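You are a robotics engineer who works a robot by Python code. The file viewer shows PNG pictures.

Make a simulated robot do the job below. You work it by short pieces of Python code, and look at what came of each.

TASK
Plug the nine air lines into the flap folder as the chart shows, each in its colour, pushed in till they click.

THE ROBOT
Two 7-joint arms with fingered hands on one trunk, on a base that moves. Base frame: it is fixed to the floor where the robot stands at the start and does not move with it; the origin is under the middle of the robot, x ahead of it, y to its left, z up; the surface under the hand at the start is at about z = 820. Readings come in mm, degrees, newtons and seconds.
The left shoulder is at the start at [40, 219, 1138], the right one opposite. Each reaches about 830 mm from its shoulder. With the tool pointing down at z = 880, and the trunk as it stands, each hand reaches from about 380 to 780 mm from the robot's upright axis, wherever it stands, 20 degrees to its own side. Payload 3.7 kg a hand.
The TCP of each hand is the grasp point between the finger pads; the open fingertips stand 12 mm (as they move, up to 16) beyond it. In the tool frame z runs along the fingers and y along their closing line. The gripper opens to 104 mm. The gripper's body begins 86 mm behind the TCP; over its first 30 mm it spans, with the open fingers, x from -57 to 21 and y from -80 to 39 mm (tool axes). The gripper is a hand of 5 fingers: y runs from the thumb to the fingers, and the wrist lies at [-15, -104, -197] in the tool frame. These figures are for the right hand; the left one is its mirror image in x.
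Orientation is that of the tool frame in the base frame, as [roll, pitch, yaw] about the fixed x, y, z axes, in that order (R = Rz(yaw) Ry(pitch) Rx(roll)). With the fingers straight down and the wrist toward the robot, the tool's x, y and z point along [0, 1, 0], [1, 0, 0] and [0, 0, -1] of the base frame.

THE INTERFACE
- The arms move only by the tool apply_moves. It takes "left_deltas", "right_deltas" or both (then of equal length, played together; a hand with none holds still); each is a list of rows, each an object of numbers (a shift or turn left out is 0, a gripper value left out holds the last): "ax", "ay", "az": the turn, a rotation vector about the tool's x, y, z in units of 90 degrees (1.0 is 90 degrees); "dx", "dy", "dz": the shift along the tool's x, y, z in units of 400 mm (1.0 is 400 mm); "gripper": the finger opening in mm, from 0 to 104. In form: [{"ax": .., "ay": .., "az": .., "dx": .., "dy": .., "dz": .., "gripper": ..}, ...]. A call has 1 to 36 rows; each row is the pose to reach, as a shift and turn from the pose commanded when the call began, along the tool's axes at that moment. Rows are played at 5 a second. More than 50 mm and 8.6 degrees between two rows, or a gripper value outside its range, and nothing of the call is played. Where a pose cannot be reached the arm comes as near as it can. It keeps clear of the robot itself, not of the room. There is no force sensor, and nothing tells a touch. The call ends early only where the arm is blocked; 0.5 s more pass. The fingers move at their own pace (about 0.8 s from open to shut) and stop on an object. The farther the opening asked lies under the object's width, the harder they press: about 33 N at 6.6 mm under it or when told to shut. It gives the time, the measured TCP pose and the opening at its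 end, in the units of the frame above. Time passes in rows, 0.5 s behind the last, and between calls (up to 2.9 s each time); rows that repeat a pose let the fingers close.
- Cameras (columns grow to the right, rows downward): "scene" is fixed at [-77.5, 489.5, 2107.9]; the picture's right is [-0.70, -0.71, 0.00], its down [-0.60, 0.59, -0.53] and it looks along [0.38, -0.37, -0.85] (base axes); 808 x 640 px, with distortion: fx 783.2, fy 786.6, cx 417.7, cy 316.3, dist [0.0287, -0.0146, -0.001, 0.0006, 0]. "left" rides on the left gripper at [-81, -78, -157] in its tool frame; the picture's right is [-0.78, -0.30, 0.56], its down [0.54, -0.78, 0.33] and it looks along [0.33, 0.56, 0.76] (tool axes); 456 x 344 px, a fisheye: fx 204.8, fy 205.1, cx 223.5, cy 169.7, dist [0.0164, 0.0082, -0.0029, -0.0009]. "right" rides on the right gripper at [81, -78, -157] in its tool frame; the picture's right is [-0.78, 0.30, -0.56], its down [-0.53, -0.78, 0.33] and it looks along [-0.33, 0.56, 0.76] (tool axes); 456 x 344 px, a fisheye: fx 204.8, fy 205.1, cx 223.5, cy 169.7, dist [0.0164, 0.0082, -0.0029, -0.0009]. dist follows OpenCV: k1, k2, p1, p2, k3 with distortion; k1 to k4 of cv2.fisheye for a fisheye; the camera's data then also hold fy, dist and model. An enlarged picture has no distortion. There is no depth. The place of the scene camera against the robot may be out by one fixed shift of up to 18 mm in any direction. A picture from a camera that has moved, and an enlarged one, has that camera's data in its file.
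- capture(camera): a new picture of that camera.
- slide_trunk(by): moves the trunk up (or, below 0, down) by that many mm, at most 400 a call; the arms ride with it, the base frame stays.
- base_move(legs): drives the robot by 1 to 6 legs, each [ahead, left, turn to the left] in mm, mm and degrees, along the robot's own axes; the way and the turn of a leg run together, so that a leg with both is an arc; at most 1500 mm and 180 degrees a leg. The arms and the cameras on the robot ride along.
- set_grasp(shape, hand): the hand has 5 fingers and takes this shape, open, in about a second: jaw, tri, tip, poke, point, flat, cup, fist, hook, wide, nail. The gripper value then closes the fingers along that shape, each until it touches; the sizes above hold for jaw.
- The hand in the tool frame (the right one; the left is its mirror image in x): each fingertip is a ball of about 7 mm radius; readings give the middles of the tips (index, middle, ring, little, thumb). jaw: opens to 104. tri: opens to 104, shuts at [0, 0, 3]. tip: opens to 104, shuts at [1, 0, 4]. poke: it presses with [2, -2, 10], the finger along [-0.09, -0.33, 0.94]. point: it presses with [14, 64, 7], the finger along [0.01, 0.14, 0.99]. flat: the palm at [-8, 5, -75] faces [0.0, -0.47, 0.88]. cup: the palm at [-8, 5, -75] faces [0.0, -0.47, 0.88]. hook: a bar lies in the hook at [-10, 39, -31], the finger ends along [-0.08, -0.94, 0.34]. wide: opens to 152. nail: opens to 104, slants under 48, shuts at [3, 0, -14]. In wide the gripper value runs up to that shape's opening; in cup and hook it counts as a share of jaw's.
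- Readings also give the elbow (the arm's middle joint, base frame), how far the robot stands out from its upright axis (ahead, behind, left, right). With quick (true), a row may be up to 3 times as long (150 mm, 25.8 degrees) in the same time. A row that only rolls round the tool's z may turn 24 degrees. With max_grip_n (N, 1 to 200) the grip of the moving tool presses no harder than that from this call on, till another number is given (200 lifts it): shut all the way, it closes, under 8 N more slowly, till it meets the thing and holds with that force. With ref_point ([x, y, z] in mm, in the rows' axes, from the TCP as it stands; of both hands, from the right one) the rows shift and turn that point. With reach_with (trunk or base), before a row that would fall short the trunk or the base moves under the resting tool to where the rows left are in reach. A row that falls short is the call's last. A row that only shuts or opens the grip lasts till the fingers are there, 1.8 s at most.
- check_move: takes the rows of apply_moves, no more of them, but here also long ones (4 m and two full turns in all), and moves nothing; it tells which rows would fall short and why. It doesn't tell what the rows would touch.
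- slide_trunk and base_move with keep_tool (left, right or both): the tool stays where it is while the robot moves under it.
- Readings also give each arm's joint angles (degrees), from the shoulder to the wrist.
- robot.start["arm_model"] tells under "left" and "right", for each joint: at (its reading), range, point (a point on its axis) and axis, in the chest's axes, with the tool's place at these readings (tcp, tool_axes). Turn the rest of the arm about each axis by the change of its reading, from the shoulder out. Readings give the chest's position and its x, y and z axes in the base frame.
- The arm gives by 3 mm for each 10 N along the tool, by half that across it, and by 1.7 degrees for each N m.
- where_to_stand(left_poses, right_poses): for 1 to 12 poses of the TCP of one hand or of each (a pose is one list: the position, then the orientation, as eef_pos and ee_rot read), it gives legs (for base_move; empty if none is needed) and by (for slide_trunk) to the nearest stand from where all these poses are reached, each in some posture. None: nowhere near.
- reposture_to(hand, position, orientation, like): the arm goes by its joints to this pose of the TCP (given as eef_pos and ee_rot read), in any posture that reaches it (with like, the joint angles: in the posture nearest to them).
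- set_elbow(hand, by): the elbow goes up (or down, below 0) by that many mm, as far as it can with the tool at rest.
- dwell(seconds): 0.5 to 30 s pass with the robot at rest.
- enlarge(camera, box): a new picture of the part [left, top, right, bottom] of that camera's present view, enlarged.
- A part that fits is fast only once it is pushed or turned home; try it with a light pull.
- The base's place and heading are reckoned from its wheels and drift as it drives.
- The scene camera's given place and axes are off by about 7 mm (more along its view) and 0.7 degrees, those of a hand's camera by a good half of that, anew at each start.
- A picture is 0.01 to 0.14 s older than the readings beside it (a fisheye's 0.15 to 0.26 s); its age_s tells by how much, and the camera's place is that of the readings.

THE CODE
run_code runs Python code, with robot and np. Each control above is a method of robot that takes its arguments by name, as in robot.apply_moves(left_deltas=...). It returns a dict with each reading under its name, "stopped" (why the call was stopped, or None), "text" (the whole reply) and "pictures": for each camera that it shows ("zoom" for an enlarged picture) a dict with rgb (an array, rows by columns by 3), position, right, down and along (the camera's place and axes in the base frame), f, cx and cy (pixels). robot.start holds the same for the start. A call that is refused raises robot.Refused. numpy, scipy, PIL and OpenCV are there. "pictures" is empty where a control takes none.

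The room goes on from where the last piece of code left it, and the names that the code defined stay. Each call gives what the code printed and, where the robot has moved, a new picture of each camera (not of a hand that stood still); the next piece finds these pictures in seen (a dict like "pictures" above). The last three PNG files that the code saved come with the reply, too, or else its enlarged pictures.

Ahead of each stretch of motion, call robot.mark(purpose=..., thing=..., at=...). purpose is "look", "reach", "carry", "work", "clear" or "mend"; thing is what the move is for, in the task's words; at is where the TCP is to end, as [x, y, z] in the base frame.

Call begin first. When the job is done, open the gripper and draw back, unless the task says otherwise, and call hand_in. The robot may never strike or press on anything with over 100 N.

Request:
begin()

```text
The code runs in /workdir/runs/start0.
time: 0.0
left_eef_pos: [425.5, -28.7, 1121.8]
left_ee_rot: [-179.9, 0.0, 90.2]
left_finger_gap: 103.8
left_shape: jaw
left_fingertips: [[-6.2, 57.4, 2.9], [10.9, 59.3, 3.6], [27.3, 60.6, 0.0], [43.1, 56.7, -18.7], [-0.3, -59.0, 1.9]]
left_joint angles: [103.0, 11.1, -68.1, 104.5, 70.0, -111.0, 85.1]
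left_elbow: [344.2, 261.8, 1215.2]
right_eef_pos: [392.3, -396.5, 1094.5]
right_ee_rot: [-179.9, 0.0, 90.0]
right_finger_gap: 103.7
right_shape: jaw
right_fingertips: [[6.4, 58.1, 2.8], [-11.7, 59.1, 3.6], [-28.2, 58.6, 0.3], [-42.1, 57.2, -19.0], [-0.8, -58.6, 2.2]]
right_joint angles: [41.7, 73.6, 1.6, 118.2, 78.3, -103.2, 27.2]
right_elbow: [116.2, -522.4, 1086.5]
trunk travel left (down, up): [-375.0, 96.0]
robot x, y, heading: [0.6, -1.3, -0.0]
stands out: [502.0, 360.0, 321.0, 599.0]
chest position: [3.0, -0.7, 1137.5]
chest axes: [[1.0, 0.0, -0.0015], [0.0, 1.0, 0.002], [0.0015, -0.002, 1.0]]
at 0 s; pictures: scene, right, left
```

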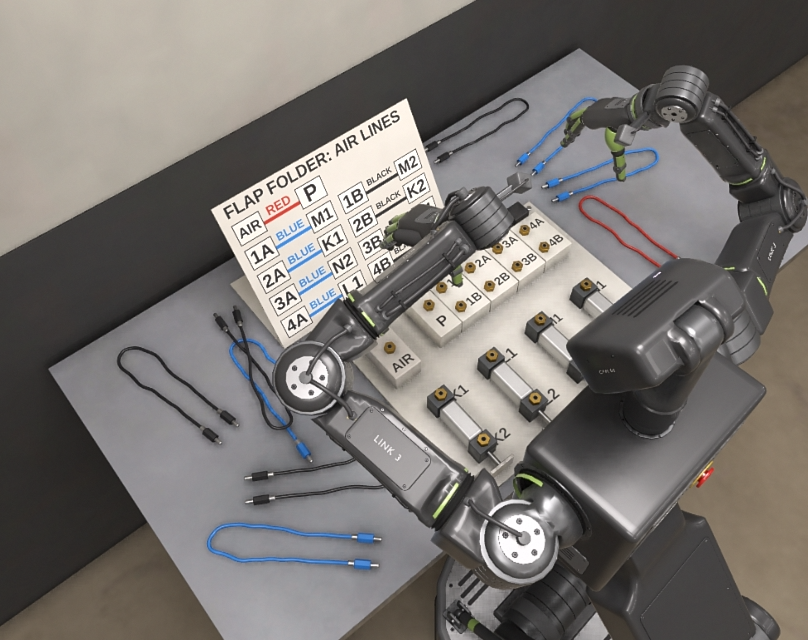

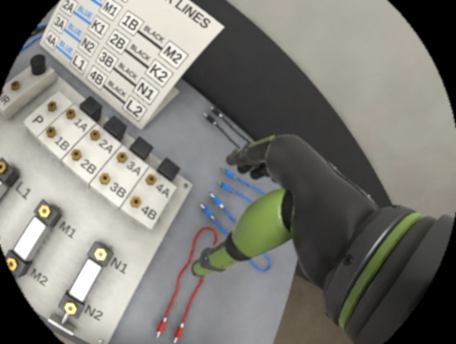

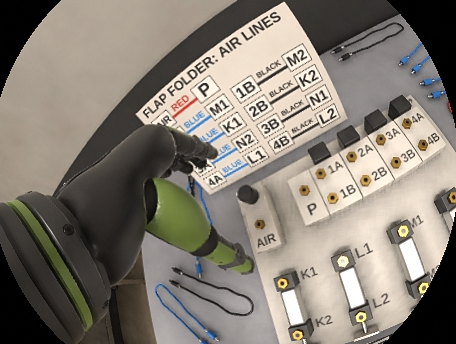

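```python
import json
s=robot.start
for k,v in s.items():
    if k not in('pictures','text'): print(k, v)
print(s['text'])
for c,p in s['pictures'].items():
    print(c,{k:(v.shape if k=='rgb' else v) for k,v in p.items()})
r=robot.enlarge(camera='scene',box=[200,90,460,350])
print(r['text'])
print({k:(v.shape if k=='rgb' else v) for k,v in r['pictures']['zoom'].items()})
r=robot.enlarge(camera='scene',box=[360,190,630,490])
r=robot.enlarge(camera='left',box=[130,0,360,200])
```

```text
stopped None
time 0.0
left_eef_pos [425.5, -28.7, 1121.8]
left_ee_rot [-179.9, 0.0, 90.2]
left_finger_gap 103.8
left_shape jaw
left_fingertips [[-6.2, 57.4, 2.9], [10.9, 59.3, 3.6], [27.3, 60.6, 0.0], [43.1, 56.7, -18.7], [-0.3, -59.0, 1.9]]
left_joint angles [103.0, 11.1, -68.1, 104.5, 70.0, -111.0, 85.1]
left_elbow [344.2, 261.8, 1215.2]
right_eef_pos [392.3, -396.5, 1094.5]
right_ee_rot [-179.9, 0.0, 90.0]
right_finger_gap 103.7
right_shape jaw
right_fingertips [[6.4, 58.1, 2.8], [-11.7, 59.1, 3.6], [-28.2, 58.6, 0.3], [-42.1, 57.2, -19.0], [-0.8, -58.6, 2.2]]
right_joint angles [41.7, 73.6, 1.6, 118.2, 78.3, -103.2, 27.2]
right_elbow [116.2, -522.4, 1086.5]
trunk travel left (down, up) [-375.0, 96.0]
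robot x, y, heading [0.6, -1.3, -0.0]
stands out [502.0, 360.0, 321.0, 599.0]
chest position [3.0, -0.7, 1137.5]
chest axes [[1.0, 0.0, -0.0015], [0.0, 1.0, 0.002], [0.0015, -0.002, 1.0]]
arm_model {'left': {'at': [103.03, 11.09, -68.13, 104.47, 69.98, -111.0, 85.13], 'range': [[-66.0, 170.0], [-23.0, 147.0], [-147.0, 147.0], [2.0, 144.0], [-164.0, 164.0], [-115.0, 115.0], [-172.0, 172.0]], 'point': [[38.3, 152.8, 0.3], [38.3, 221.4, 0.2], [129.3, 239.7, 21.4], [343.3, 264.3, 78.8], [348.0, 176.4, 116.7], [317.6, -8.6, 183.7], [350.8, -8.7, 139.9]], 'axis': [[0.0, -1.0, 0.002], [-0.2269, 0.0019, 0.9739], [-0.9557, -0.1928, -0.2223], [0.2803, -0.3672, -0.8869], [0.1522, 0.9292, -0.3367], [-0.7945, -0.0875, -0.6009], [-0.6033, 0.0021, 0.7975]], 'slides': [False, False, False, False, False, False, False], 'tcp': [422.5, -24.1, -13.3], 'tool_axes': [[-0.0009, 1.0, -0.0033], [1.0, 0.0009, 0.0019], [0.0019, -0.0033, -1.0]]}, 'right': {'at': [41.69, 73.62, 1.61, 118.2, 78.31, -103.21, 27.24], 'range': [[-66.0, 170.0], [-23.0, 147.0], [-147.0, 147.0], [2.0, 144.0], [-164.0, 164.0], [-115.0, 115.0], [-172.0, 172.0]], 'point': [[38.3, -148.4, 0.9], [38.3, -216.9, 1.1], [56.2, -308.2, -18.8], [112.4, -521.5, -51.3], [174.4, -496.5, 17.4], [284.3, -407.4, 157.4], [317.5, -407.5, 113.5]], 'axis': [[0.0, -1.0, 0.002], [-0.7457, -0.0013, -0.6663], [0.1879, -0.9598, -0.2084], [-0.66, -0.2805, 0.697], [0.5523, 0.4478, 0.7032], [0.3651, -0.8882, 0.2789], [0.6034, -0.0023, -0.7974]], 'slides': [False, False, False, False, False, False, False], 'tcp': [389.2, -392.9, -39.7], 'tool_axes': [[-0.0002, 1.0, -0.0031], [1.0, 0.0002, 0.002], [0.002, -0.0031, -1.0]]}}
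time: 0.0
left_eef_pos: [425.5, -28.7, 1121.8]
left_ee_rot: [-179.9, 0.0, 90.2]
left_finger_gap: 103.8
left_shape: jaw
left_fingertips: [[-6.2, 57.4, 2.9], [10.9, 59.3, 3.6], [27.3, 60.6, 0.0], [43.1, 56.7, -18.7], [-0.3, -59.0, 1.9]]
left_joint angles: [103.0, 11.1, -68.1, 104.5, 70.0, -111.0, 85.1]
left_elbow: [344.2, 261.8, 1215.2]
right_eef_pos: [392.3, -396.5, 1094.5]
right_ee_rot: [-179.9, 0.0, 90.0]
right_finger_gap: 103.7
right_shape: jaw
right_fingertips: [[6.4, 58.1, 2.8], [-11.7, 59.1, 3.6], [-28.2, 58.6, 0.3], [-42.1, 57.2, -19.0], [-0.8, -58.6, 2.2]]
right_joint angles: [41.7, 73.6, 1.6, 118.2, 78.3, -103.2, 27.2]
right_elbow: [116.2, -522.4, 1086.5]
trunk travel left (down, up): [-375.0, 96.0]
robot x, y, heading: [0.6, -1.3, -0.0]
stands out: [502.0, 360.0, 321.0, 599.0]
chest position: [3.0, -0.7, 1137.5]
chest axes: [[1.0, 0.0, -0.0015], [0.0, 1.0, 0.002], [0.0015, -0.002, 1.0]]
scene {'position': array([ -77.5,  489.5, 2107.9]), 'right': array([-0.7019, -0.7122,  0.    ]), 'down': array([-0.6027,  0.594 , -0.5328]), 'along': array([ 0.3795, -0.374 , -0.8462]), 'f': 783.2, 'cx': 417.7, 'cy': 316.3, 'fy': 786.6, 'dist': array([ 0.0287, -0.0146, -0.001 ,  0.0006,  0.    ]), 'model': 'radial', 'age_s': 0.128, 'rgb': (640, 808, 3)}
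right {'position': array([ 314.7, -317.4, 1250.4]), 'right': array([ 0.298 , -0.7764,  0.5552]), 'down': array([-0.7775, -0.5349, -0.3308]), 'along': array([ 0.5538, -0.3332, -0.7632]), 'f': 204.8, 'cx': 223.5, 'cy': 169.7, 'fy': 205.1, 'dist': array([ 0.0164,  0.0082, -0.0029, -0.0009]), 'model': 'fisheye', 'age_s': 0.226, 'rgb': (344, 456, 3)}
left {'position': array([ 347.1, -109.9, 1280.3]), 'right': array([-0.2965, -0.7755, -0.5574]), 'down': array([-0.7776,  0.5349, -0.3306]), 'along': array([ 0.5545,  0.3354, -0.7616]), 'f': 204.8, 'cx': 223.5, 'cy': 169.7, 'fy': 205.1, 'dist': array([ 0.0164,  0.0082, -0.0029, -0.0009]), 'model': 'fisheye', 'age_s': 0.229, 'rgb': (344, 456, 3)}
2.48 times; it has an f, cx and cy of its own
{'position': array([ -77.5,  489.5, 2107.9]), 'right': array([-0.7019, -0.7122,  0.    ]), 'down': array([-0.6027,  0.594 , -0.5328]), 'along': array([ 0.3795, -0.374 , -0.8462]), 'f': 1945.7, 'cx': 621.4, 'cy': 557.7, 'age_s': 0.128, 'rgb': (641, 808, 3)}
at 0 s; pictures: 002_zoom.png, 003_zoom.png, 004_zoom.png
```

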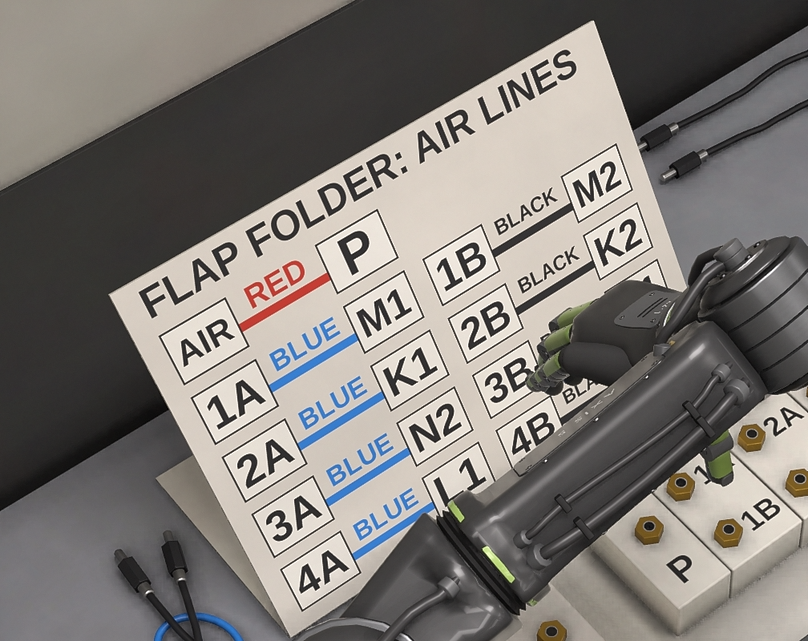

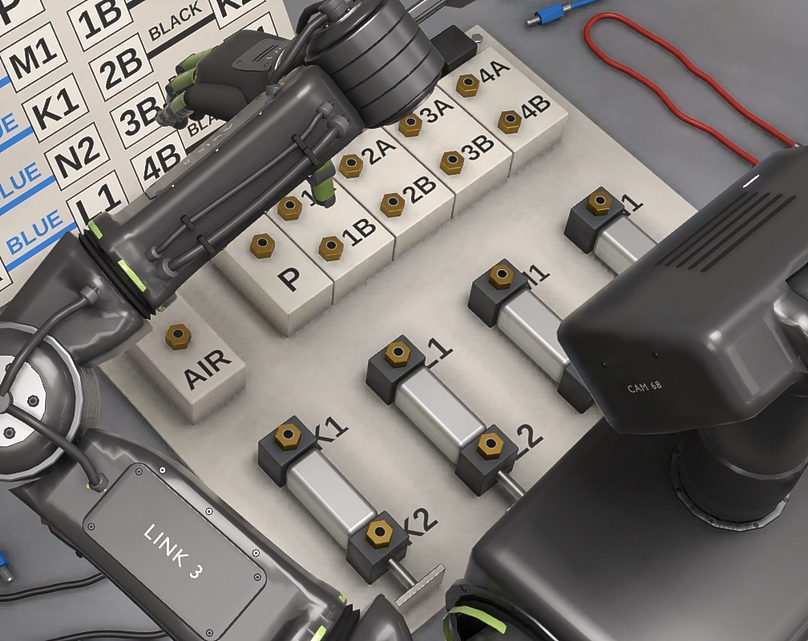

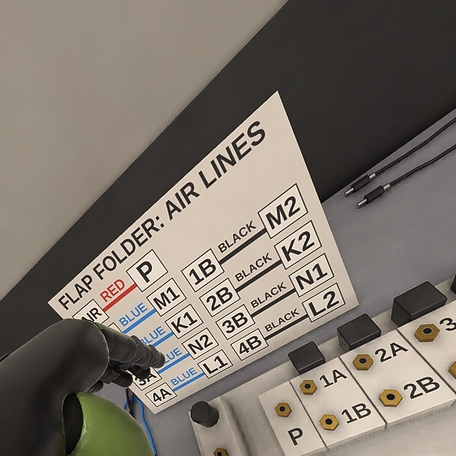

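```python
from PIL import Image
import cv2
Z={}
def zoom(cam,box,name=None):
    r=robot.enlarge(camera=cam,box=box); p=r['pictures']['zoom']
    if name: Z[name]=p
    return p
zoom('scene',[100,290,340,490],'sL1')
zoom('scene',[190,430,400,600],'sL2')
zoom('scene',[420,70,690,290],'sR')
```

```text
at 0 s; pictures: 005_zoom.png, 006_zoom.png, 007_zoom.png
```

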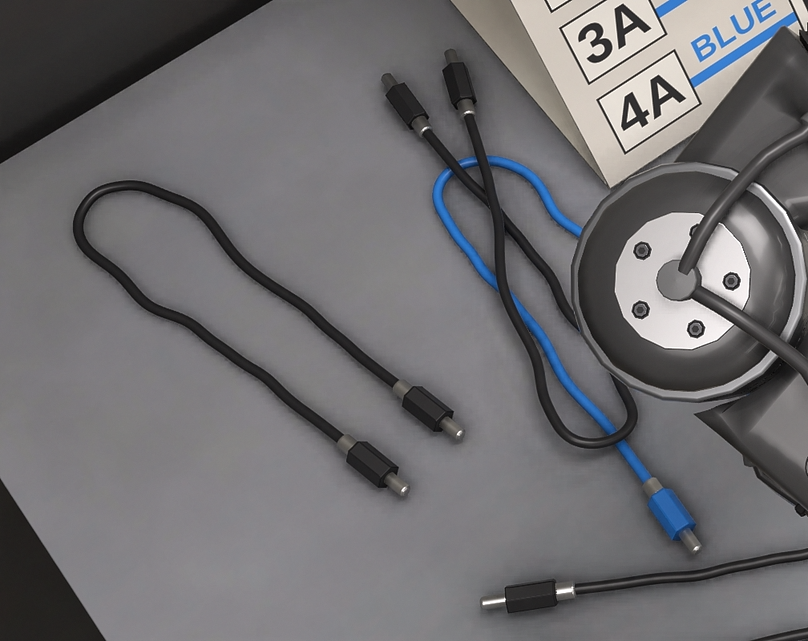

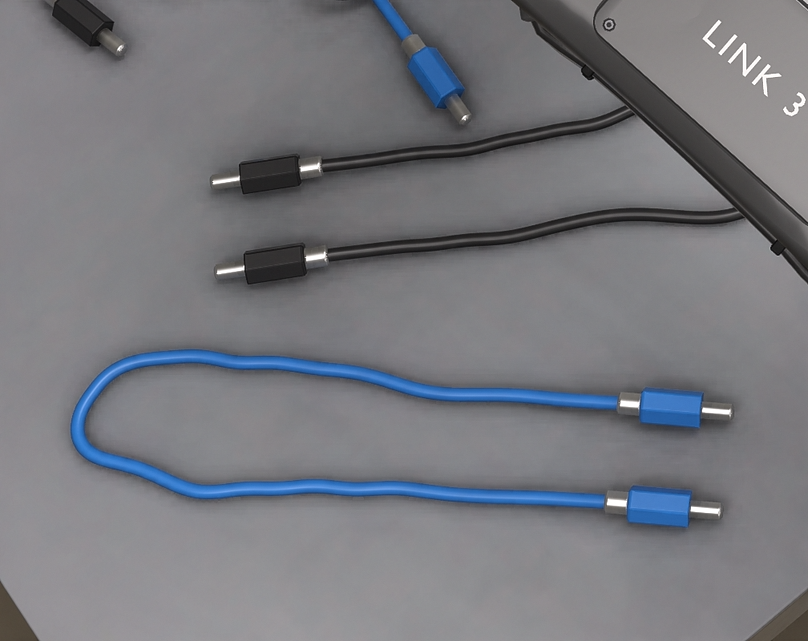

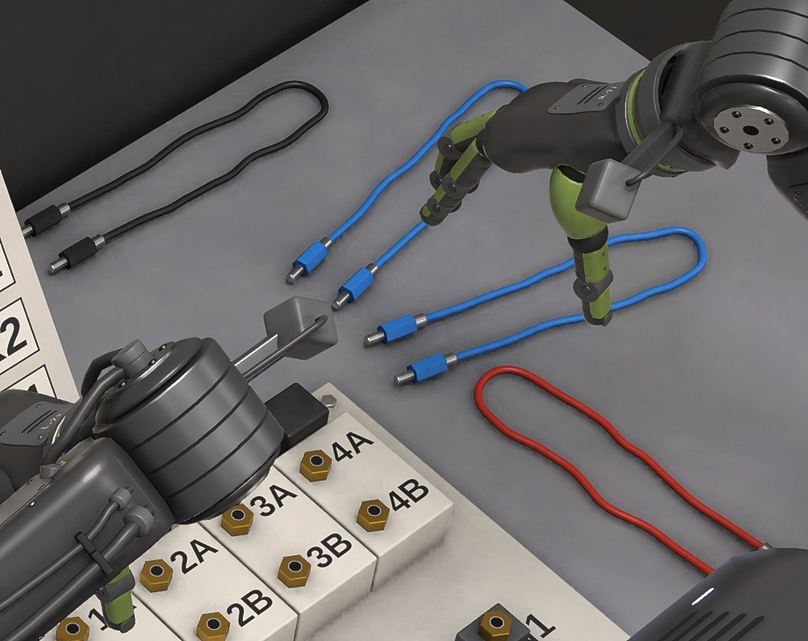

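```python
from scipy.spatial.transform import Rotation as Rot
def proj(p,X):
    X=np.atleast_2d(np.array(X,float)); d=X-p['position']
    x=d@p['right']; y=d@p['down']; z=d@p['along']
    fx=p['f']; fy=p.get('fy',fx); m=p.get('model')
    if m=='fisheye':
        r=np.hypot(x,y); th=np.arctan2(r,z); k=p['dist']
        td=th*(1+k[0]*th**2+k[1]*th**4+k[2]*th**6+k[3]*th**8)
        a=x/np.maximum(r,1e-9)*td; b=y/np.maximum(r,1e-9)*td
    else:
        a=x/z; b=y/z
        if m=='radial':
            k1,k2,p1,p2,k3=p['dist']; r2=a*a+b*b; g=1+k1*r2+k2*r2**2+k3*r2**3
            a,b=a*g+2*p1*a*b+p2*(r2+2*a*a), b*g+p1*(r2+2*b*b)+2*p2*a*b
    return np.stack([fx*a+p['cx'],fy*b+p['cy']],-1)
def ray(p,uv):
    fx=p['f']; fy=p.get('fy',fx); m=p.get('model')
    a=(uv[0]-p['cx'])/fx; b=(uv[1]-p['cy'])/fy
    if m=='fisheye':
        td=np.hypot(a,b); th=td; k=p['dist']
        for i in range(20): th=td/(1+k[0]*th**2+k[1]*th**4+k[2]*th**6+k[3]*th**8)
        v=np.array([a/max(td,1e-9)*np.sin(th),b/max(td,1e-9)*np.sin(th),np.cos(th)])
    else:
        if m=='radial':
            K=np.array([[fx,0,p['cx']],[0,fy,p['cy']],[0,0,1]])
            a,b=cv2.undistortPoints(np.array([[uv]],float),K,p['dist'])[0,0]
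        v=np.array([a,b,1.])
    d=v[0]*p['right']+v[1]*p['down']+v[2]*p['along']
    return d/np.linalg.norm(d)
def onz(p,uv,z):
    d=ray(p,uv); return p['position']+d*(z-p['position'][2])/d[2]
def tri(obs):
    A=np.zeros((3,3)); b=np.zeros(3)
    for p,uv in obs:
        d=ray(p,uv); M=np.eye(3)-np.outer(d,d); A+=M; b+=M@p['position']
    X=np.linalg.solve(A,b)
    res=[float(np.linalg.norm(np.cross(X-p['position'],ray(p,uv)))) for p,uv in obs]
    return X,np.round(res,1)
def topview(p,z,xr,yr,sc=1.0,grid=50,name='top.png'):
    xs=np.arange(xr[1],xr[0],-1/sc); ys=np.arange(yr[1],yr[0],-1/sc)
    XX,YY=np.meshgrid(xs,ys,indexing='ij')
    uv=proj(p,np.stack([XX.ravel(),YY.ravel(),np.full(XX.size,z)],-1)).reshape(XX.shape+(2,)).astype(np.float32)
    im=cv2.remap(p['rgb'],uv[...,0],uv[...,1],cv2.INTER_CUBIC)
    im=np.ascontiguousarray(im)
    if grid:
        for x in range(int(np.ceil(xr[0]/grid)*grid),xr[1],grid):
            v=int((xr[1]-x)*sc); cv2.line(im,(0,v),(8,v),(255,255,0),1); cv2.putText(im,str(x),(9,v+4),0,0.35,(255,255,0),1)
            for y in range(int(np.ceil(yr[0]/grid)*grid),yr[1],grid):
                u=int((yr[1]-y)*sc); cv2.circle(im,(u,v),1,(255,255,0),-1)
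        for y in range(int(np.ceil(yr[0]/grid)*grid),yr[1],grid):
            u=int((yr[1]-y)*sc); cv2.line(im,(u,0),(u,8),(255,255,0),1); cv2.putText(im,str(y),(u-12,20),0,0.35,(255,255,0),1)
    if name: Image.fromarray(im).save(name)
    return im
S0=robot.start['pictures']
topview(S0['scene'],820,(100,950),(-800,800),1.0,name='top.png')
topview(S0['right'],820,(100,850),(-700,300),1.0,name='topR.png')
topview(S0['left'],820,(100,850),(-400,600),1.0,name='topL.png')
```

```text
at 0 s; pictures: top.png, topR.png, topL.png
```

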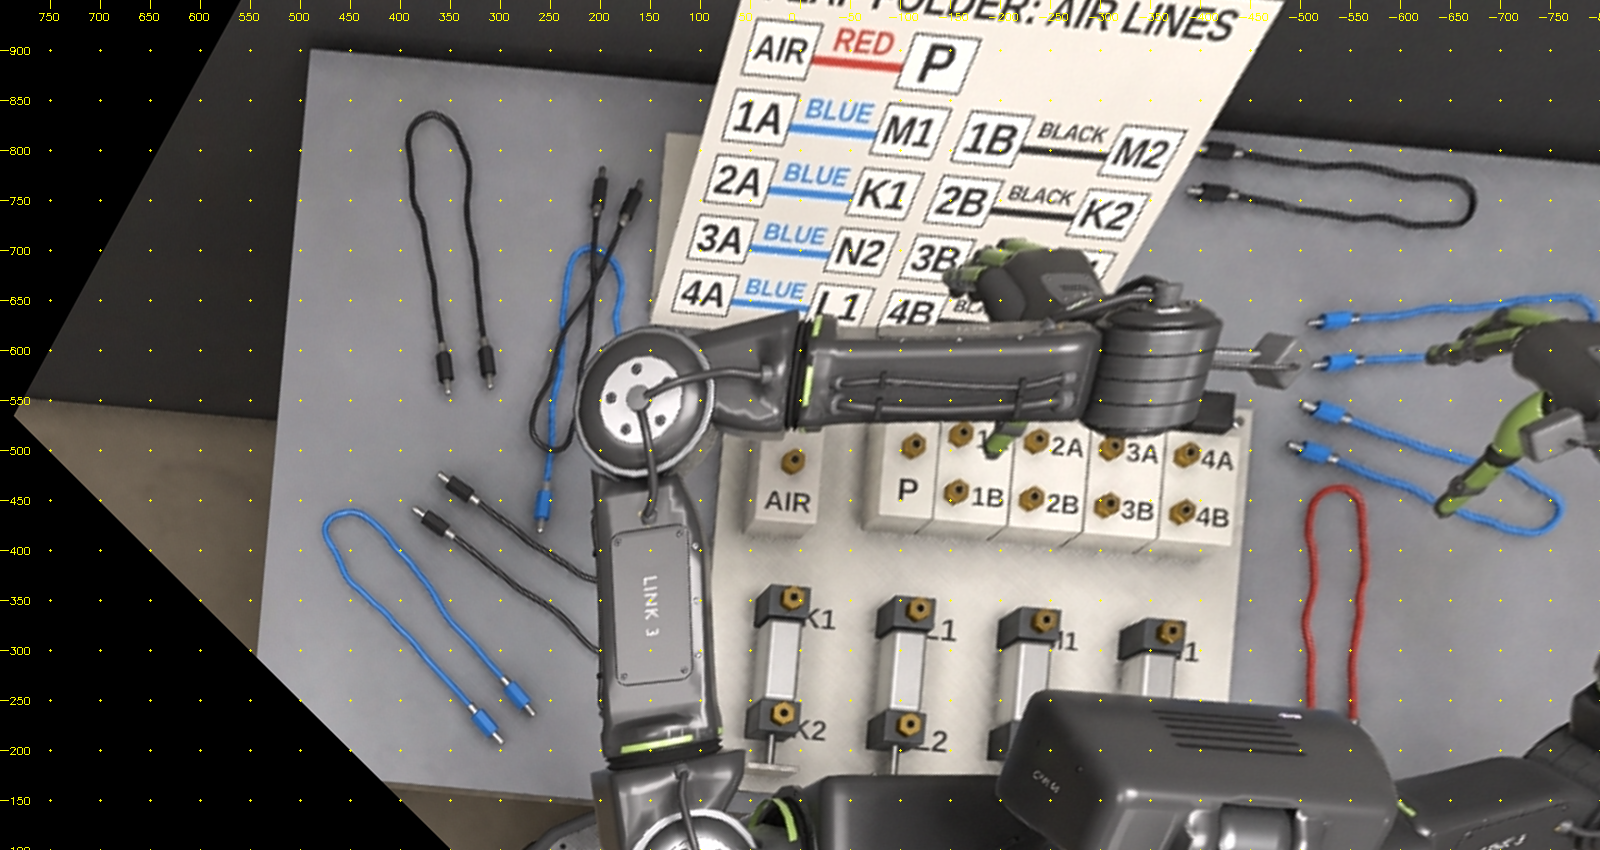

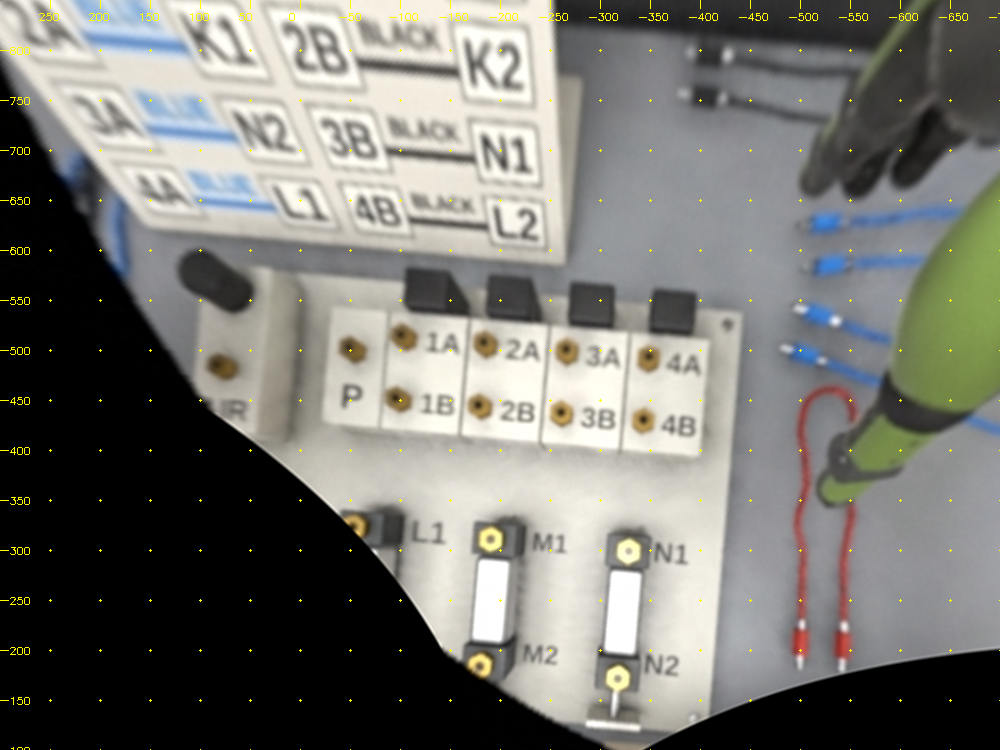

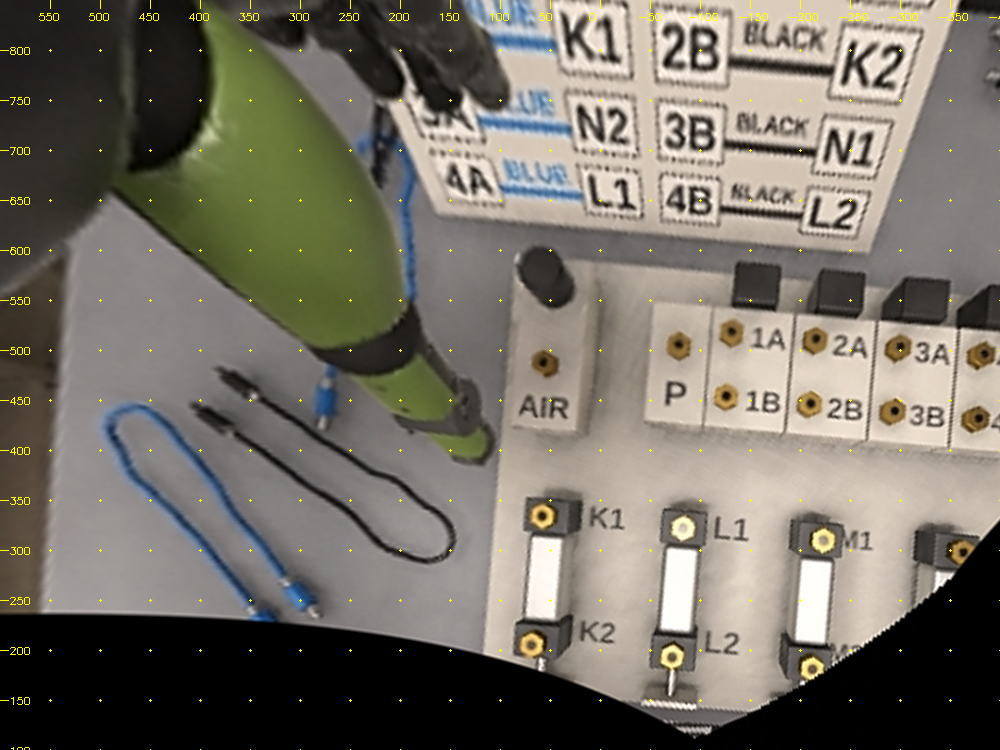

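```python
zoom('scene',[320,510,420,590],'plugB')
zoom('scene',[415,370,515,450],'K')
p=zoom('left',[265,235,355,325],'lK')
print({k:(v.shape if k=='rgb' else v) for k,v in p.items()})
```

```text
{'position': array([ 347.1, -109.9, 1280.3]), 'right': array([-0.2965, -0.7755, -0.5574]), 'down': array([-0.7776,  0.5349, -0.3306]), 'along': array([ 0.5545,  0.3354, -0.7616]), 'f': 578.6, 'cx': -108.7, 'cy': -193.1, 'age_s': 0.229, 'rgb': (456, 456, 3)}
at 0 s; pictures: 008_zoom.png, 009_zoom.png, 010_zoom.png
```

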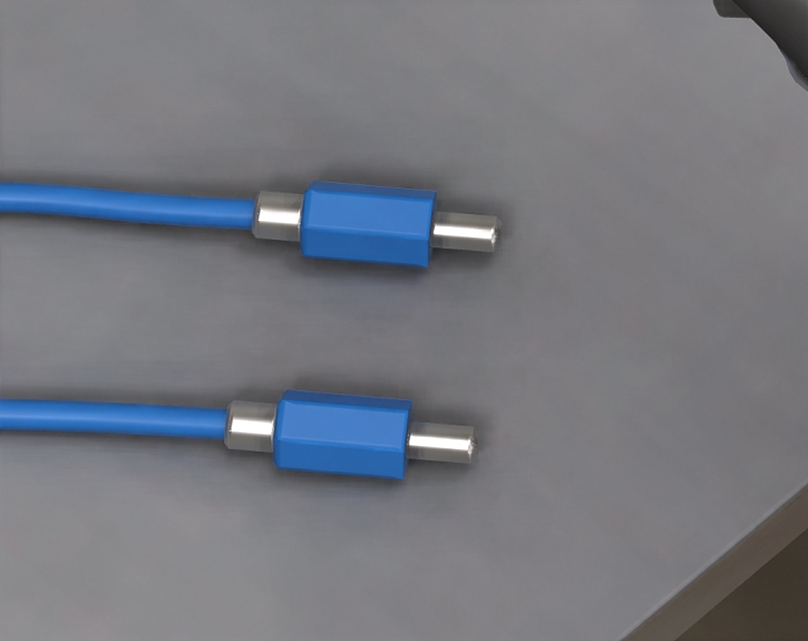

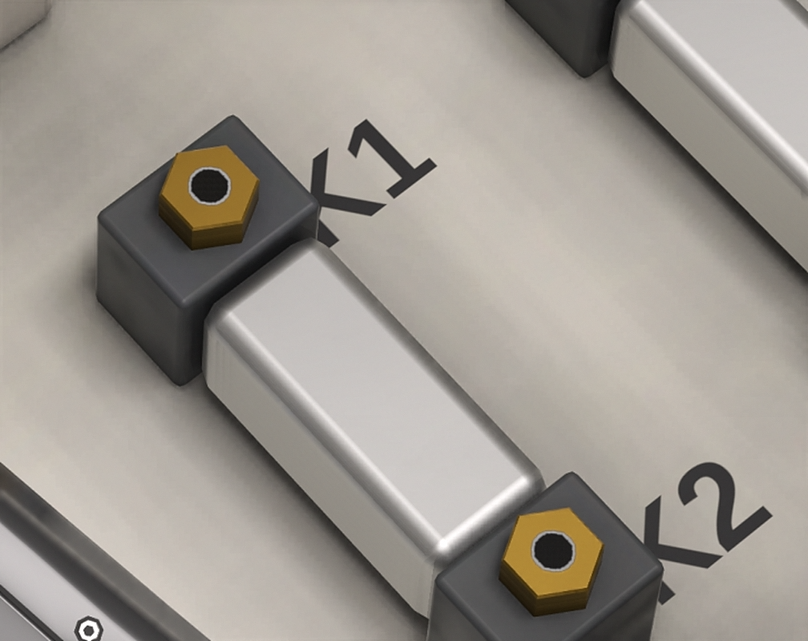

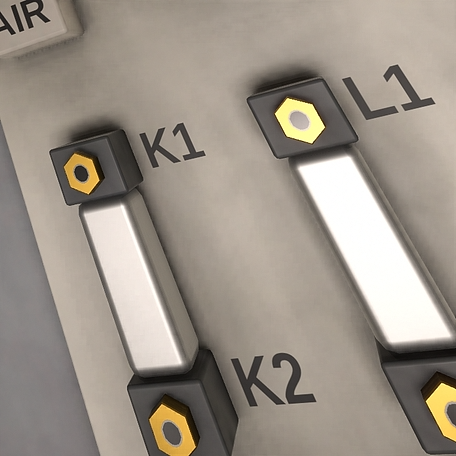

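```python
SZ={'scene':(808,640),'left':(456,344),'right':(456,344)}
def zoomat(cam,X,half_mm=30,pic=None,minpx=None):
    pic=pic or robot.capture(camera=cam)['pictures'][cam]
    uv=proj(pic,X)[0]; dist=np.linalg.norm(np.array(X)-pic['position'])
    h=max(half_mm*pic['f']/dist, minpx or (20 if cam!='scene' else 30))
    W,H=SZ[cam]
    box=[int(round(uv[0]-h)),int(round(uv[1]-h)),int(round(uv[0]+h)),int(round(uv[1]+h))]
    if uv[0]<0 or uv[1]<0 or uv[0]>W or uv[1]>H: return None
    box=[max(box[0],0),max(box[1],0),min(box[2],W),min(box[3],H)]
    try: return robot.enlarge(camera=cam,box=box)['pictures']['zoom']
    except robot.Refused as e:
        print('refused',e); return None
def rect(p,C,half=20,sc=6,ex=(0,-1,0),ey=(-1,0,0)):
    n=int(2*half*sc); t=(np.arange(n)-(n-1)/2)/sc
    V,U=np.meshgrid(t,t,indexing='ij')
    P=np.array(C,float)+U[...,None]*np.array(ex,float)+V[...,None]*np.array(ey,float)
    uv=proj(p,P.reshape(-1,3)).reshape(n,n,2).astype(np.float32)
    return cv2.remap(p['rgb'],uv[...,0],uv[...,1],cv2.INTER_CUBIC),P
def findhole(p,C,half=22,sc=6):
    im,P=rect(p,C,half,sc)
    f=im.astype(float); br=(f[...,0]+f[...,1])/2-f[...,2]
    m=((br>0.3*f[...,0])&(br>28)).astype(np.uint8)
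    m=cv2.morphologyEx(m,cv2.MORPH_OPEN,np.ones((3,3),np.uint8))
    cs,hi=cv2.findContours(m,cv2.RETR_CCOMP,cv2.CHAIN_APPROX_NONE)
    best=None
    for c,h in zip(cs,hi[0] if hi is not None else []):
        if h[3]<0: continue
        a=cv2.contourArea(c)/sc**2
        if 40<a<120 and len(c)>10:
            e=cv2.fitEllipse(c)
            d=np.hypot(e[0][0]-im.shape[1]/2,e[0][1]-im.shape[0]/2)
            if min(e[1])/max(e[1])>0.8 and (best is None or d<best[0]): best=(d,e)
    if best is None: return None,im,None
    e=best[1]; n=im.shape[0]
    X=np.array(C,float)+np.array([0,-1,0])*(e[0][0]-(n-1)/2)/sc+np.array([-1,0,0])*(e[0][1]-(n-1)/2)/sc
    im=im.copy(); cv2.ellipse(im,e,(255,0,0),1)
    return proj(p,X)[0],im,np.array(e[1])/sc
ports0={'AIR':(468,35),'P':(485,-82),'1A':(497,-128),'2A':(490,-200),'3A':(483,-275),'4A':(476,-345),'1B':(443,-122),'2B':(436,-195),'3B':(430,-268),'4B':(423,-340),
'K1':(336,38),'K2':(222,46),'L1':(326,-86),'L2':(211,-77),'M1':(316,-206),'M2':(201,-197),'N1':(305,-328),'N2':(190,-318)}
OBS=[]
cur={c:robot.capture(camera=c)['pictures'][c] for c in SZ}
tiles=[]
for k,xy in ports0.items():
    row=[]
    for c in SZ:
        C=np.array([*xy,875.])
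        p=zoomat(c,C,35,cur[c])
        if p is None: row.append(np.zeros((132,132,3),np.uint8)); continue
        uv,im,d=findhole(p,C)
        row.append(cv2.resize(im,(132,132),interpolation=cv2.INTER_AREA))
        if uv is not None: OBS.append(dict(port=k,cam=c,p={a:b for a,b in p.items() if a!='rgb'},uv=uv,t=0,d=d))
    tiles.append(np.vstack(row))
    ob=[(o['p'],o['uv']) for o in OBS if o['port']==k]
    if len(ob)>1:
        X,res=tri(ob); print(k,np.round(X,1),res,[(o['cam'],np.round(o['d'],1)) for o in OBS if o['port']==k])
    else: print(k,len(ob))
Image.fromarray(np.vstack([np.hstack(tiles[:9]),np.hstack(tiles[9:])])).save('t.png')
```

```text
AIR [464.2  30.1 881.3] [2.1 5.1 3.5] [('scene', array([9.6, 9.7])), ('left', array([9.7, 9.9])), ('right', array([9.5, 9.9]))]
P [479.3 -85.5 880.8] [2.1 4.8 3.1] [('scene', array([9.6, 9.7])), ('left', array([9.8, 9.9])), ('right', array([ 9.8, 10.1]))]
1A [ 490.4 -130.9  880.9] [2.1 4.7 3.1] [('scene', array([9.6, 9.7])), ('left', array([9.8, 9.9])), ('right', array([ 9.8, 10. ]))]
2A [ 483.9 -203.1  881.2] [2.  4.5 3. ] [('scene', array([9.7, 9.7])), ('left', array([9.7, 9.9])), ('right', array([9.7, 9.9]))]
3A [ 477.2 -274.8  882.1] [1.9 4.5 3. ] [('scene', array([9.6, 9.8])), ('left', array([9.7, 9.9])), ('right', array([9.7, 9.8]))]
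4A [ 470.3 -346.1  883.4] [1.9 4.4 3. ] [('scene', array([9.6, 9.8])), ('left', array([ 9.7, 10. ])), ('right', array([9.7, 9.8]))]
1B [ 435.4 -126.2  880.8] [2.1 4.2 2.4] [('scene', array([9.6, 9.7])), ('left', array([9.7, 9.9])), ('right', array([ 9.8, 10. ]))]
2B [ 428.9 -198.4  881.2] [2.  3.8 2.3] [('scene', array([9.6, 9.7])), ('left', array([9.7, 9.9])), ('right', array([9.6, 9.8]))]
3B [ 422.3 -270.1  882.1] [2.  3.8 2.2] [('scene', array([9.6, 9.8])), ('left', array([9.7, 9.9])), ('right', array([9.6, 9.7]))]
4B [ 415.7 -341.5  883.2] [2.1 3.9 2.4] [('scene', array([9.6, 9.8])), ('left', array([9.7, 9.9])), ('right', array([9.6, 9.8]))]
K1 [332.8  32.3 886.3] [2.6 2.6] [('scene', array([9.6, 9.7])), ('left', array([9.6, 9.8]))]
K2 [222.8  41.8 885.5] [2.4 2.4] [('scene', array([9.6, 9.7])), ('left', array([9.7, 9.9]))]
L1 [322.5 -88.1 884. ] [2.6 2.6] [('scene', array([9.6, 9.8])), ('left', array([ 9.9, 10. ]))]
L2 [212.1 -78.7 883.4] [2.3 2.3] [('scene', array([9.6, 9.7])), ('left', array([9.7, 9.9]))]
M1 [ 311.9 -209.5  881.1] [2.1 2.5 0.7] [('scene', array([9.6, 9.8])), ('left', array([9.6, 9.8])), ('right', array([9.6, 9.7]))]
M2 [ 202.1 -198.8  879.4] [0.1 0.1] [('left', array([9.6, 9.8])), ('right', array([9.6, 9.7]))]
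N1 [ 301.5 -329.   882.4] [2.4 2.6 1.5] [('scene', array([9.7, 9.8])), ('left', array([9.5, 9.7])), ('right', array([9.7, 9.8]))]
N2 0
at 0 s; pictures: t.png
```

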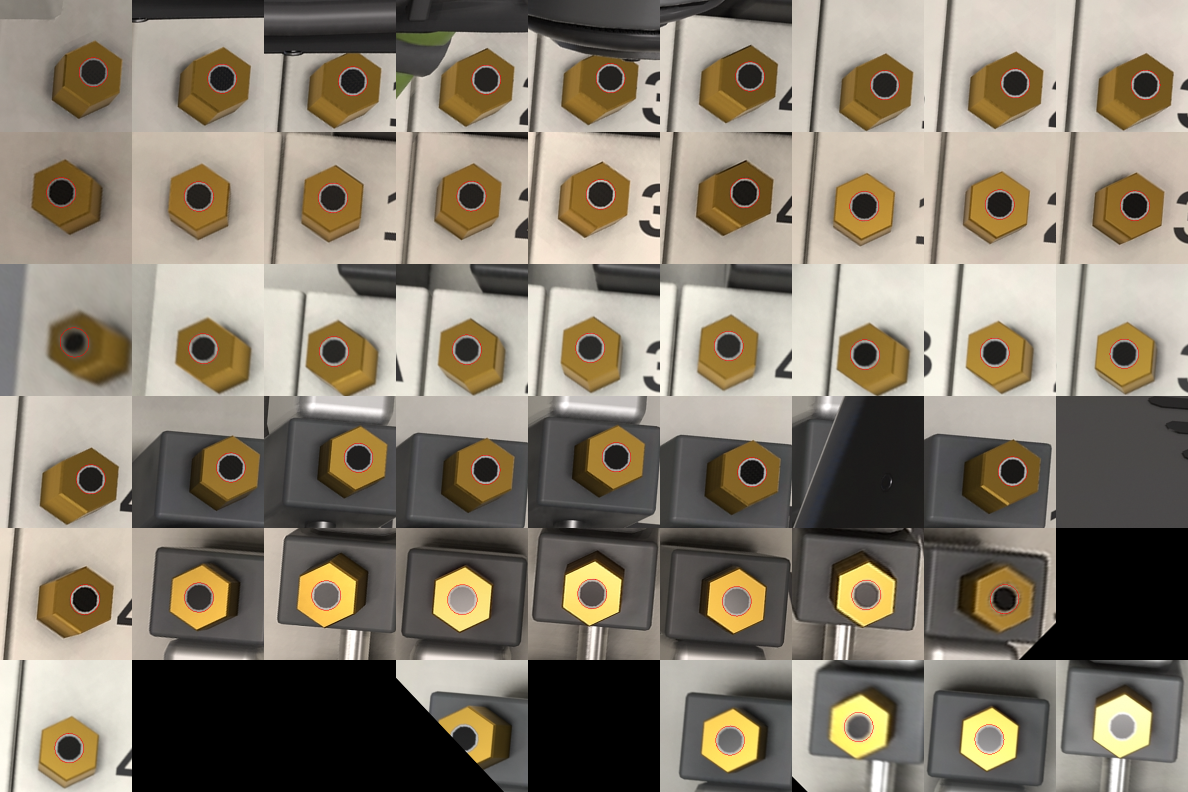

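```python
from scipy.optimize import least_squares, minimize
from scipy.ndimage import map_coordinates, gaussian_filter
DIM=dict(Lb=28.,Rb=8.5,Lp=14.5,Rp=4.,Lf=10.,Rf=5.)
def frame(u,roll,ref=(0,0,1)):
    u=np.array(u,float); u/=np.linalg.norm(u); ref=np.array(ref,float)
    a=np.cross(ref,u); a/=np.linalg.norm(a); b=np.cross(u,a)
    return u,np.cos(roll)*a+np.sin(roll)*b,-np.sin(roll)*a+np.cos(roll)*b
def plug_edges(C,u,a,b,cam,D=None,parts='pbf',n=10):
    """returns 3D pts, tangents, weights of visible edges; a = direction of a hex corner"""
    D=D or DIM; C=np.array(C,float); P=[];T=[];W=[]
    def seg(A,B,w,n=n):
        for t in np.linspace(0.1,0.9,n): P.append(A+(B-A)*t); T.append((B-A)/np.linalg.norm(B-A)); W.append(w)
    v=cam-C; vu=v@u; vp=v-vu*u; dist=np.linalg.norm(vp); vp/=dist; s=np.cross(u,vp); hb=D['Lb']/2
    cot=vu/dist
    def cyl(R,s0,s1,w):
        if s1-s0<1.5: return
        for sg in(1,-1): seg(C+u*s0+sg*R*s,C+u*s1+sg*R*s,w)
    def arc(R,s0,side,w):
        for t in np.linspace(-1.2,1.2,8):
            P.append(C+u*s0+R*(side*np.cos(t)*vp+np.sin(t)*s)); T.append(-side*np.sin(t)*vp+np.cos(t)*s); W.append(w)
    hid=lambda R: np.sqrt(max((D['Rb']*0.95)**2-R*R,0))*abs(cot)
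    if 'p' in parts:
        cyl(D['Rp'],hb+(hid(D['Rp']) if cot<0 else 0),hb+D['Lp']-0.7,1.)
        arc(D['Rp']-0.3,hb+D['Lp'],1 if cot<0 else -1,1.)
    if 'f' in parts:
        cyl(D['Rf'],-hb-D['Lf']+0.5,-hb-(hid(D['Rf']) if cot>0 else 0),1.)
    if 'b' in parts:
        co=[D['Rb']*(np.cos(k*np.pi/3)*a+np.sin(k*np.pi/3)*b) for k in range(6)]
        vis=[((co[k]+co[(k+1)%6])/2)@(cam-C-(co[k]+co[(k+1)%6])/2)>0 for k in range(6)]
        for k in range(6):
            if vis[k]!=vis[k-1]: seg(C+co[k]-hb*u,C+co[k]+hb*u,1.)
            elif vis[k]: seg(C+co[k]-hb*u,C+co[k]+hb*u,0.4)
            for sg in(1,-1):
                capvis=(cam-C-sg*hb*u)@(sg*u)>0
                if vis[k] or capvis: seg(C+co[k]+sg*hb*u,C+co[(k+1)%6]+sg*hb*u,1. if vis[k]!=capvis else 0.4,4)
    return np.array(P),np.array(T),np.array(W)
def grads(p,sig):
    key=('g',sig)
    if key not in p:
        f=np.sqrt(p['rgb'].astype(float)+4)
        p[key]=[(gaussian_filter(f[...,c],sig,order=(0,1))*sig,gaussian_filter(f[...,c],sig,order=(1,0))*sig) for c in range(3)]
    return p[key]
def escore(p,P,T,W,sig):
    uv=proj(p,P); t=proj(p,P+0.1*T)-uv; t/=np.linalg.norm(t,axis=1)[:,None]+1e-12
    g2=0
    for gx,gy in grads(p,sig):
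        g=map_coordinates(gx,uv[:,::-1].T,order=1)*-t[:,1]+map_coordinates(gy,uv[:,::-1].T,order=1)*t[:,0]
        g2=g2+g*g
    return float((W*np.tanh(np.sqrt(g2)/1.5)).sum()/W.sum())
def overlay(p,P,col=(255,255,0),im=None,up=1):
    im=p['rgb'].copy() if im is None else im
    if up!=1: im=cv2.resize(im,None,fx=up,fy=up,interpolation=cv2.INTER_CUBIC)
    for q in (proj(p,P)+0.5)*up-0.5:
        cv2.circle(im,(int(round(q[0]*16)),int(round(q[1]*16))),14,col,-1,cv2.LINE_AA,4)
    return im
def lying(x):
    return (np.array([x[0],x[1],x[3]]),)+frame([np.cos(x[2]),np.sin(x[2]),0],0)
def fit_lying(p,x0,z,rng=12,arng=15,D=None):
    C=np.array([x0[0],x0[1],z]); ppm=np.linalg.norm(proj(p,C+p['right'])-proj(p,C))
    f=lambda x,s:-escore(p,*plug_edges(*lying([x[0],x[1],np.radians(x[2]),z]),p['position'],D),round(max(s*ppm,0.8),1))
    cands=[]
    for da in np.arange(-arng,arng+1,5):
        P,T,W=plug_edges(*lying([x0[0],x0[1],np.radians(x0[2]+da),z]),p['position'],D)
        for dx in np.arange(-rng,rng+.1,2):
            for dy in np.arange(-rng,rng+.1,2):
                cands.append((-escore(p,P+[dx,dy,0],T,W,round(max(1.0*ppm,0.8),1)),[x0[0]+dx,x0[1]+dy,x0[2]+da]))
    cands.sort(key=lambda c:c[0]); best=None
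    for c in cands[:3]:
        x=np.array(c[1])
        for s in(0.8,0.35):
            r=minimize(f,x,args=(s,),method='Nelder-Mead',options=dict(initial_simplex=x+np.vstack([np.zeros(3),np.diag([s,s,2*s])]),xatol=0.02,fatol=1e-4)); x=r.x
        if best is None or r.fun<best.fun: best=r
    return best.x,-best.fun
def tile(ims,w=300,cols=4,name='t.png'):
    ims=[cv2.resize(i,(w,int(w*i.shape[0]/i.shape[1])),interpolation=cv2.INTER_AREA if i.shape[1]>w else cv2.INTER_CUBIC) for i in ims]
    h=max(i.shape[0] for i in ims)
    ims=[np.pad(i,((0,h-i.shape[0]),(0,0),(0,0))) for i in ims]
    while len(ims)%cols: ims.append(np.zeros_like(ims[0]))
    Image.fromarray(np.vstack([np.hstack(ims[i:i+cols]) for i in range(0,len(ims),cols)])).save(name)
ims=[]
for nm,g,cams in [('bR1a',(535,-515,70),('scene','right','left')),('bR1b',(495,-503,70),('scene','right')),('bLBa',(252,288,-140),('scene',)),('kC',(462,348,58),('scene','left'))]:
    for c in cams:
        C=np.array([g[0],g[1],827.]); p=zoomat(c,C,45,cur[c])
        if p is None: continue
        x,sc=fit_lying(p,g,827.,rng=16)
        print(nm,c,np.round(x,1),round(sc,2))
        Z[nm+c]=(p,x)
        ims.append(overlay(p,plug_edges(*lying([x[0],x[1],np.radians(x[2]),827.]),p['position'])[0]))
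tile(ims,400)
```

```text
bR1a scene [ 533.5 -518.8   74.1] 0.42
bR1a right [ 530.5 -516.7   71.2] 0.39
bR1a left [ 542.2 -520.3   78.9] 0.55
bR1b scene [ 493.2 -505.2   75.9] 0.4
bR1b right [ 490.2 -505.6   76. ] 0.33
bLBa scene [ 253.5  286.7 -144.4] 0.34
kC scene [455.8 341.3  60.2] 0.38
kC left [461.5 348.7  58.1] 0.37
at 0 s; pictures: t.png
```

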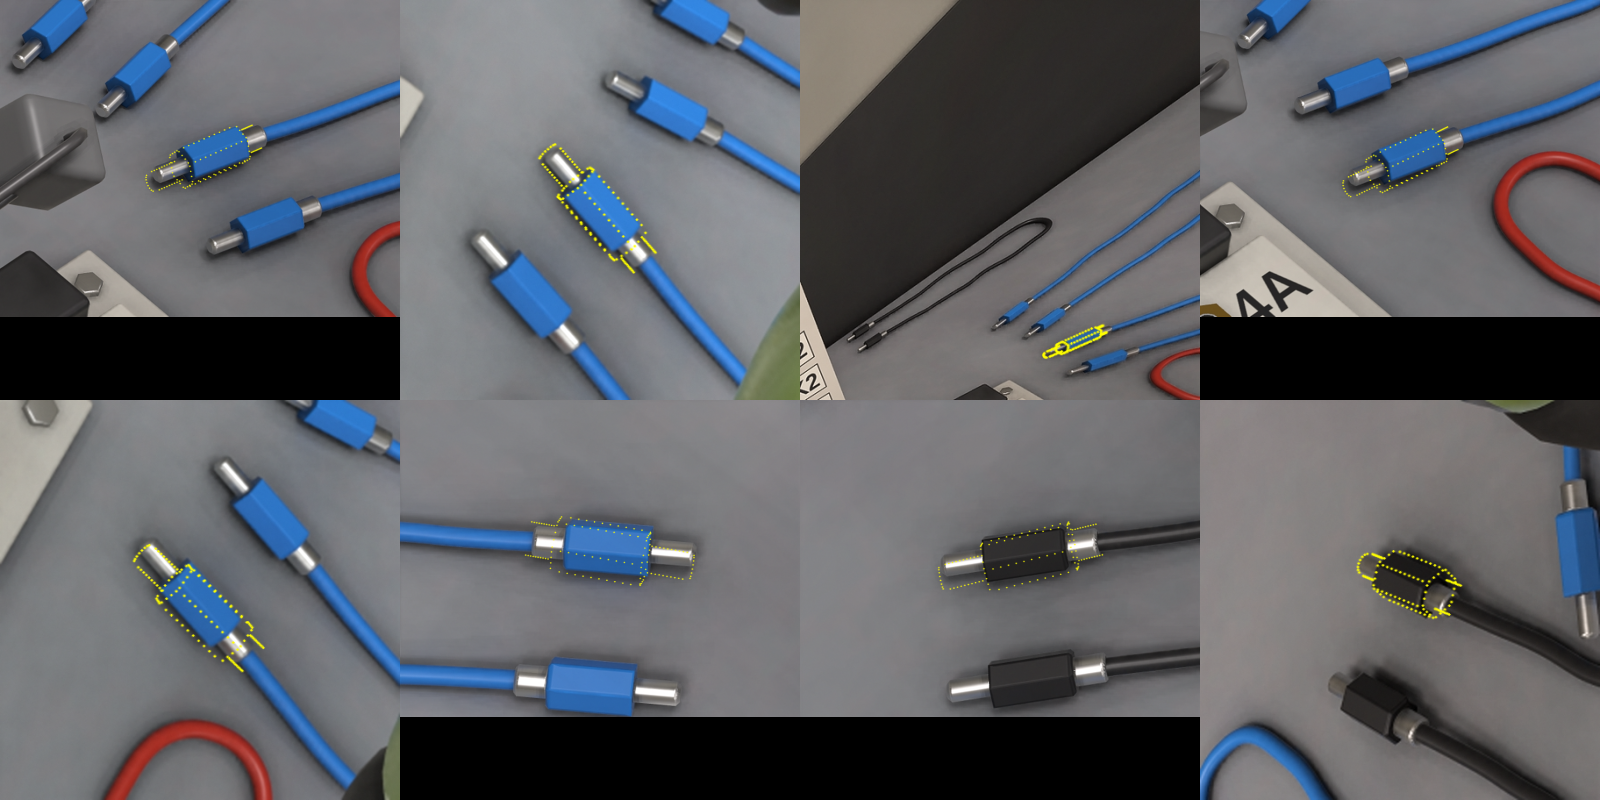

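```python
p=Z['plugB']; C=onz(p,(368,226),827); C2=onz(p,(343,436),827); print(C,C2,np.linalg.norm(C-C2))
A=onz(p,(255,213),827); B=onz(p,(500,235),827); u=(B-A)/np.linalg.norm(B-A); print(np.degrees(np.arctan2(u[1],u[0])))
v=p['position']-C; vp=v-(v@u)*u; vp/=np.linalg.norm(vp); s=np.cross(u,vp)
print('view',vp,(v@u)/np.linalg.norm(v))
im,P=rect(p,C,32,16,ex=u,ey=s)
im=im[256:768].copy()
for t in range(-30,31,2):
    x=int(511.5+t*16); cv2.line(im,(x,0),(x,20 if t%10 else 40),(255,255,0),1)
for t in range(-14,15,2):
    y=int(255.5+t*16); cv2.line(im,(0,y),(20 if t%10 else 40,y),(255,255,0),1)
Image.fromarray(im).save('t.png')
```

```text
[252.21997377 284.69692121 827.        ] [224.72352222 316.70503473 827.        ] 42.1968503378265
-139.71789992640888
view [-0.17916673  0.2114      0.96083782] 0.08899895722850634
at 0 s; pictures: t.png
```

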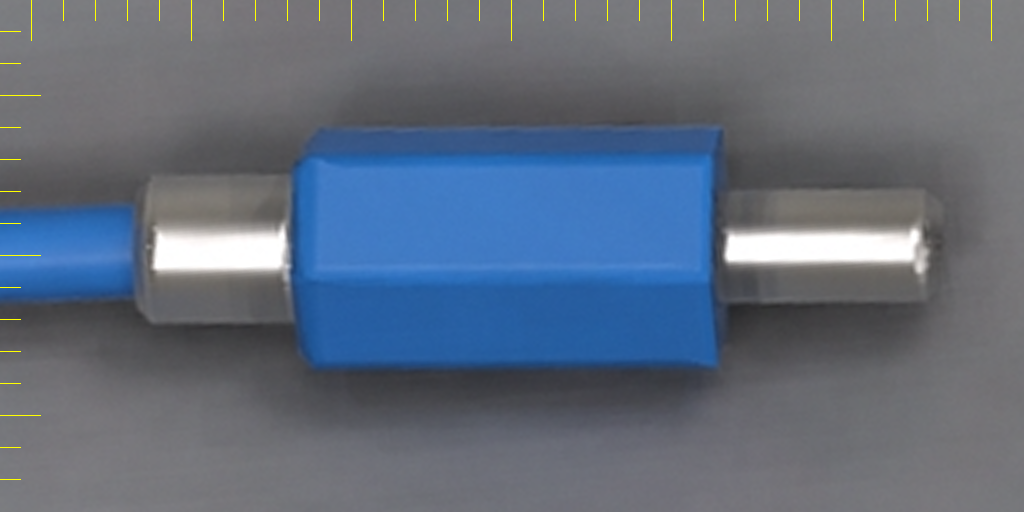

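```python
DIM.update(Lb=26.,Rb=7.85,Lp=14.,Rp=3.5,Lf=10.,Rf=4.6)
G={'bR1a':(533,-519,71),'bR1b':(493,-505,71),'bR2a':(630,-530,92),'bR2b':(587,-533,92),'kRa':(798,-415,88),'kRb':(755,-412,88),'reda':(208,-500,180),'redb':(206,-542,180),
'bLBa':(252,285,-140),'bLBb':(225,317,-140),'kCa':(456,341,58),'kCb':(428,366,58),'kAa':(582,313,182),'kAb':(577,355,182),'kBa':(762,200,-3),'kBb':(752,168,-25),'bLAa':(445,258,175)}
ims=[];PL={}
for nm,g in G.items():
    for c in SZ:
        if c=='right' and g[1]>0: continue
        if c=='left' and nm not in('kCa','kCb','bLAa','kRb','bLBa'): continue
        if c=='scene' and nm[:3]=='red': continue
        C=np.array([g[0],g[1],827.]); p=zoomat(c,C,40,cur[c])
        if p is None: continue
        x,sc=fit_lying(p,g,827.,rng=14,arng=10)
        print(nm,c,np.round(x,1),round(sc,2))
        PL[nm,c]=(p,x)
        im=overlay(p,plug_edges(*lying([x[0],x[1],np.radians(x[2]),827.]),p['position'])[0])
        q=proj(p,[x[0],x[1],827])[0]; h=int(35*np.linalg.norm(proj(p,C+p['right'])-proj(p,C)))
        im=np.pad(im,((h,h),(h,h),(0,0)))[int(q[1]):int(q[1])+2*h,int(q[0]):int(q[0])+2*h]
        im=cv2.resize(im,(220,220),interpolation=cv2.INTER_AREA); cv2.putText(im,nm+' '+c,(3,14),0,0.5,(255,255,255),1)
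        ims.append(im)
tile(ims,220,7)
```

```text
bR1a scene [ 532.8 -520.    74.9] 0.48
bR1a right [ 531.  -515.3   74.3] 0.49
bR1b scene [ 494.  -507.2   71.2] 0.59
bR1b right [ 491.8 -501.7   74.3] 0.43
bR2a scene [ 624.8 -527.4   95.4] 0.6
bR2a right [ 621.4 -522.9   95.6] 0.59
bR2b scene [ 583.1 -531.8   95.3] 0.59
bR2b right [ 580.3 -527.    95.6] 0.57
kRa scene [ 792.4 -411.9   86.1] 0.45
kRa right [ 785.7 -410.2   86.5] 0.55
kRb scene [ 750.8 -407.    86.3] 0.53
kRb left [ 762.7 -408.1   83.1] 0.64
kRb right [ 744.9 -405.1   86.1] 0.56
reda right [ 210.1 -498.1  175.4] 0.5
redb right [ 207.8 -539.5  175.5] 0.52
bLBa scene [ 251.9  285.3 -143.2] 0.45
bLBa left [ 254.6  292.4 -139.2] 0.58
bLBb scene [ 224.5  317.4 -143.1] 0.43
kCa scene [457.5 341.5  54.8] 0.5
kCa left [461.7 350.9  54.9] 0.53
kCb scene [422.1 366.6  58.7] 0.44
kCb left [426.9 375.7  54.9] 0.57
kAa scene [583.4 314.4 187.5] 0.49
kAb scene [577.8 356.3 187.7] 0.49
kBa scene [749.6 203.8  -9.6] 0.45
kBb scene [739.3 171.7 -25.8] 0.41
bLAa scene [440.6 258.5 172.1] 0.53
bLAa left [445.3 267.  172.2] 0.57
at 0 s; pictures: t.png
```

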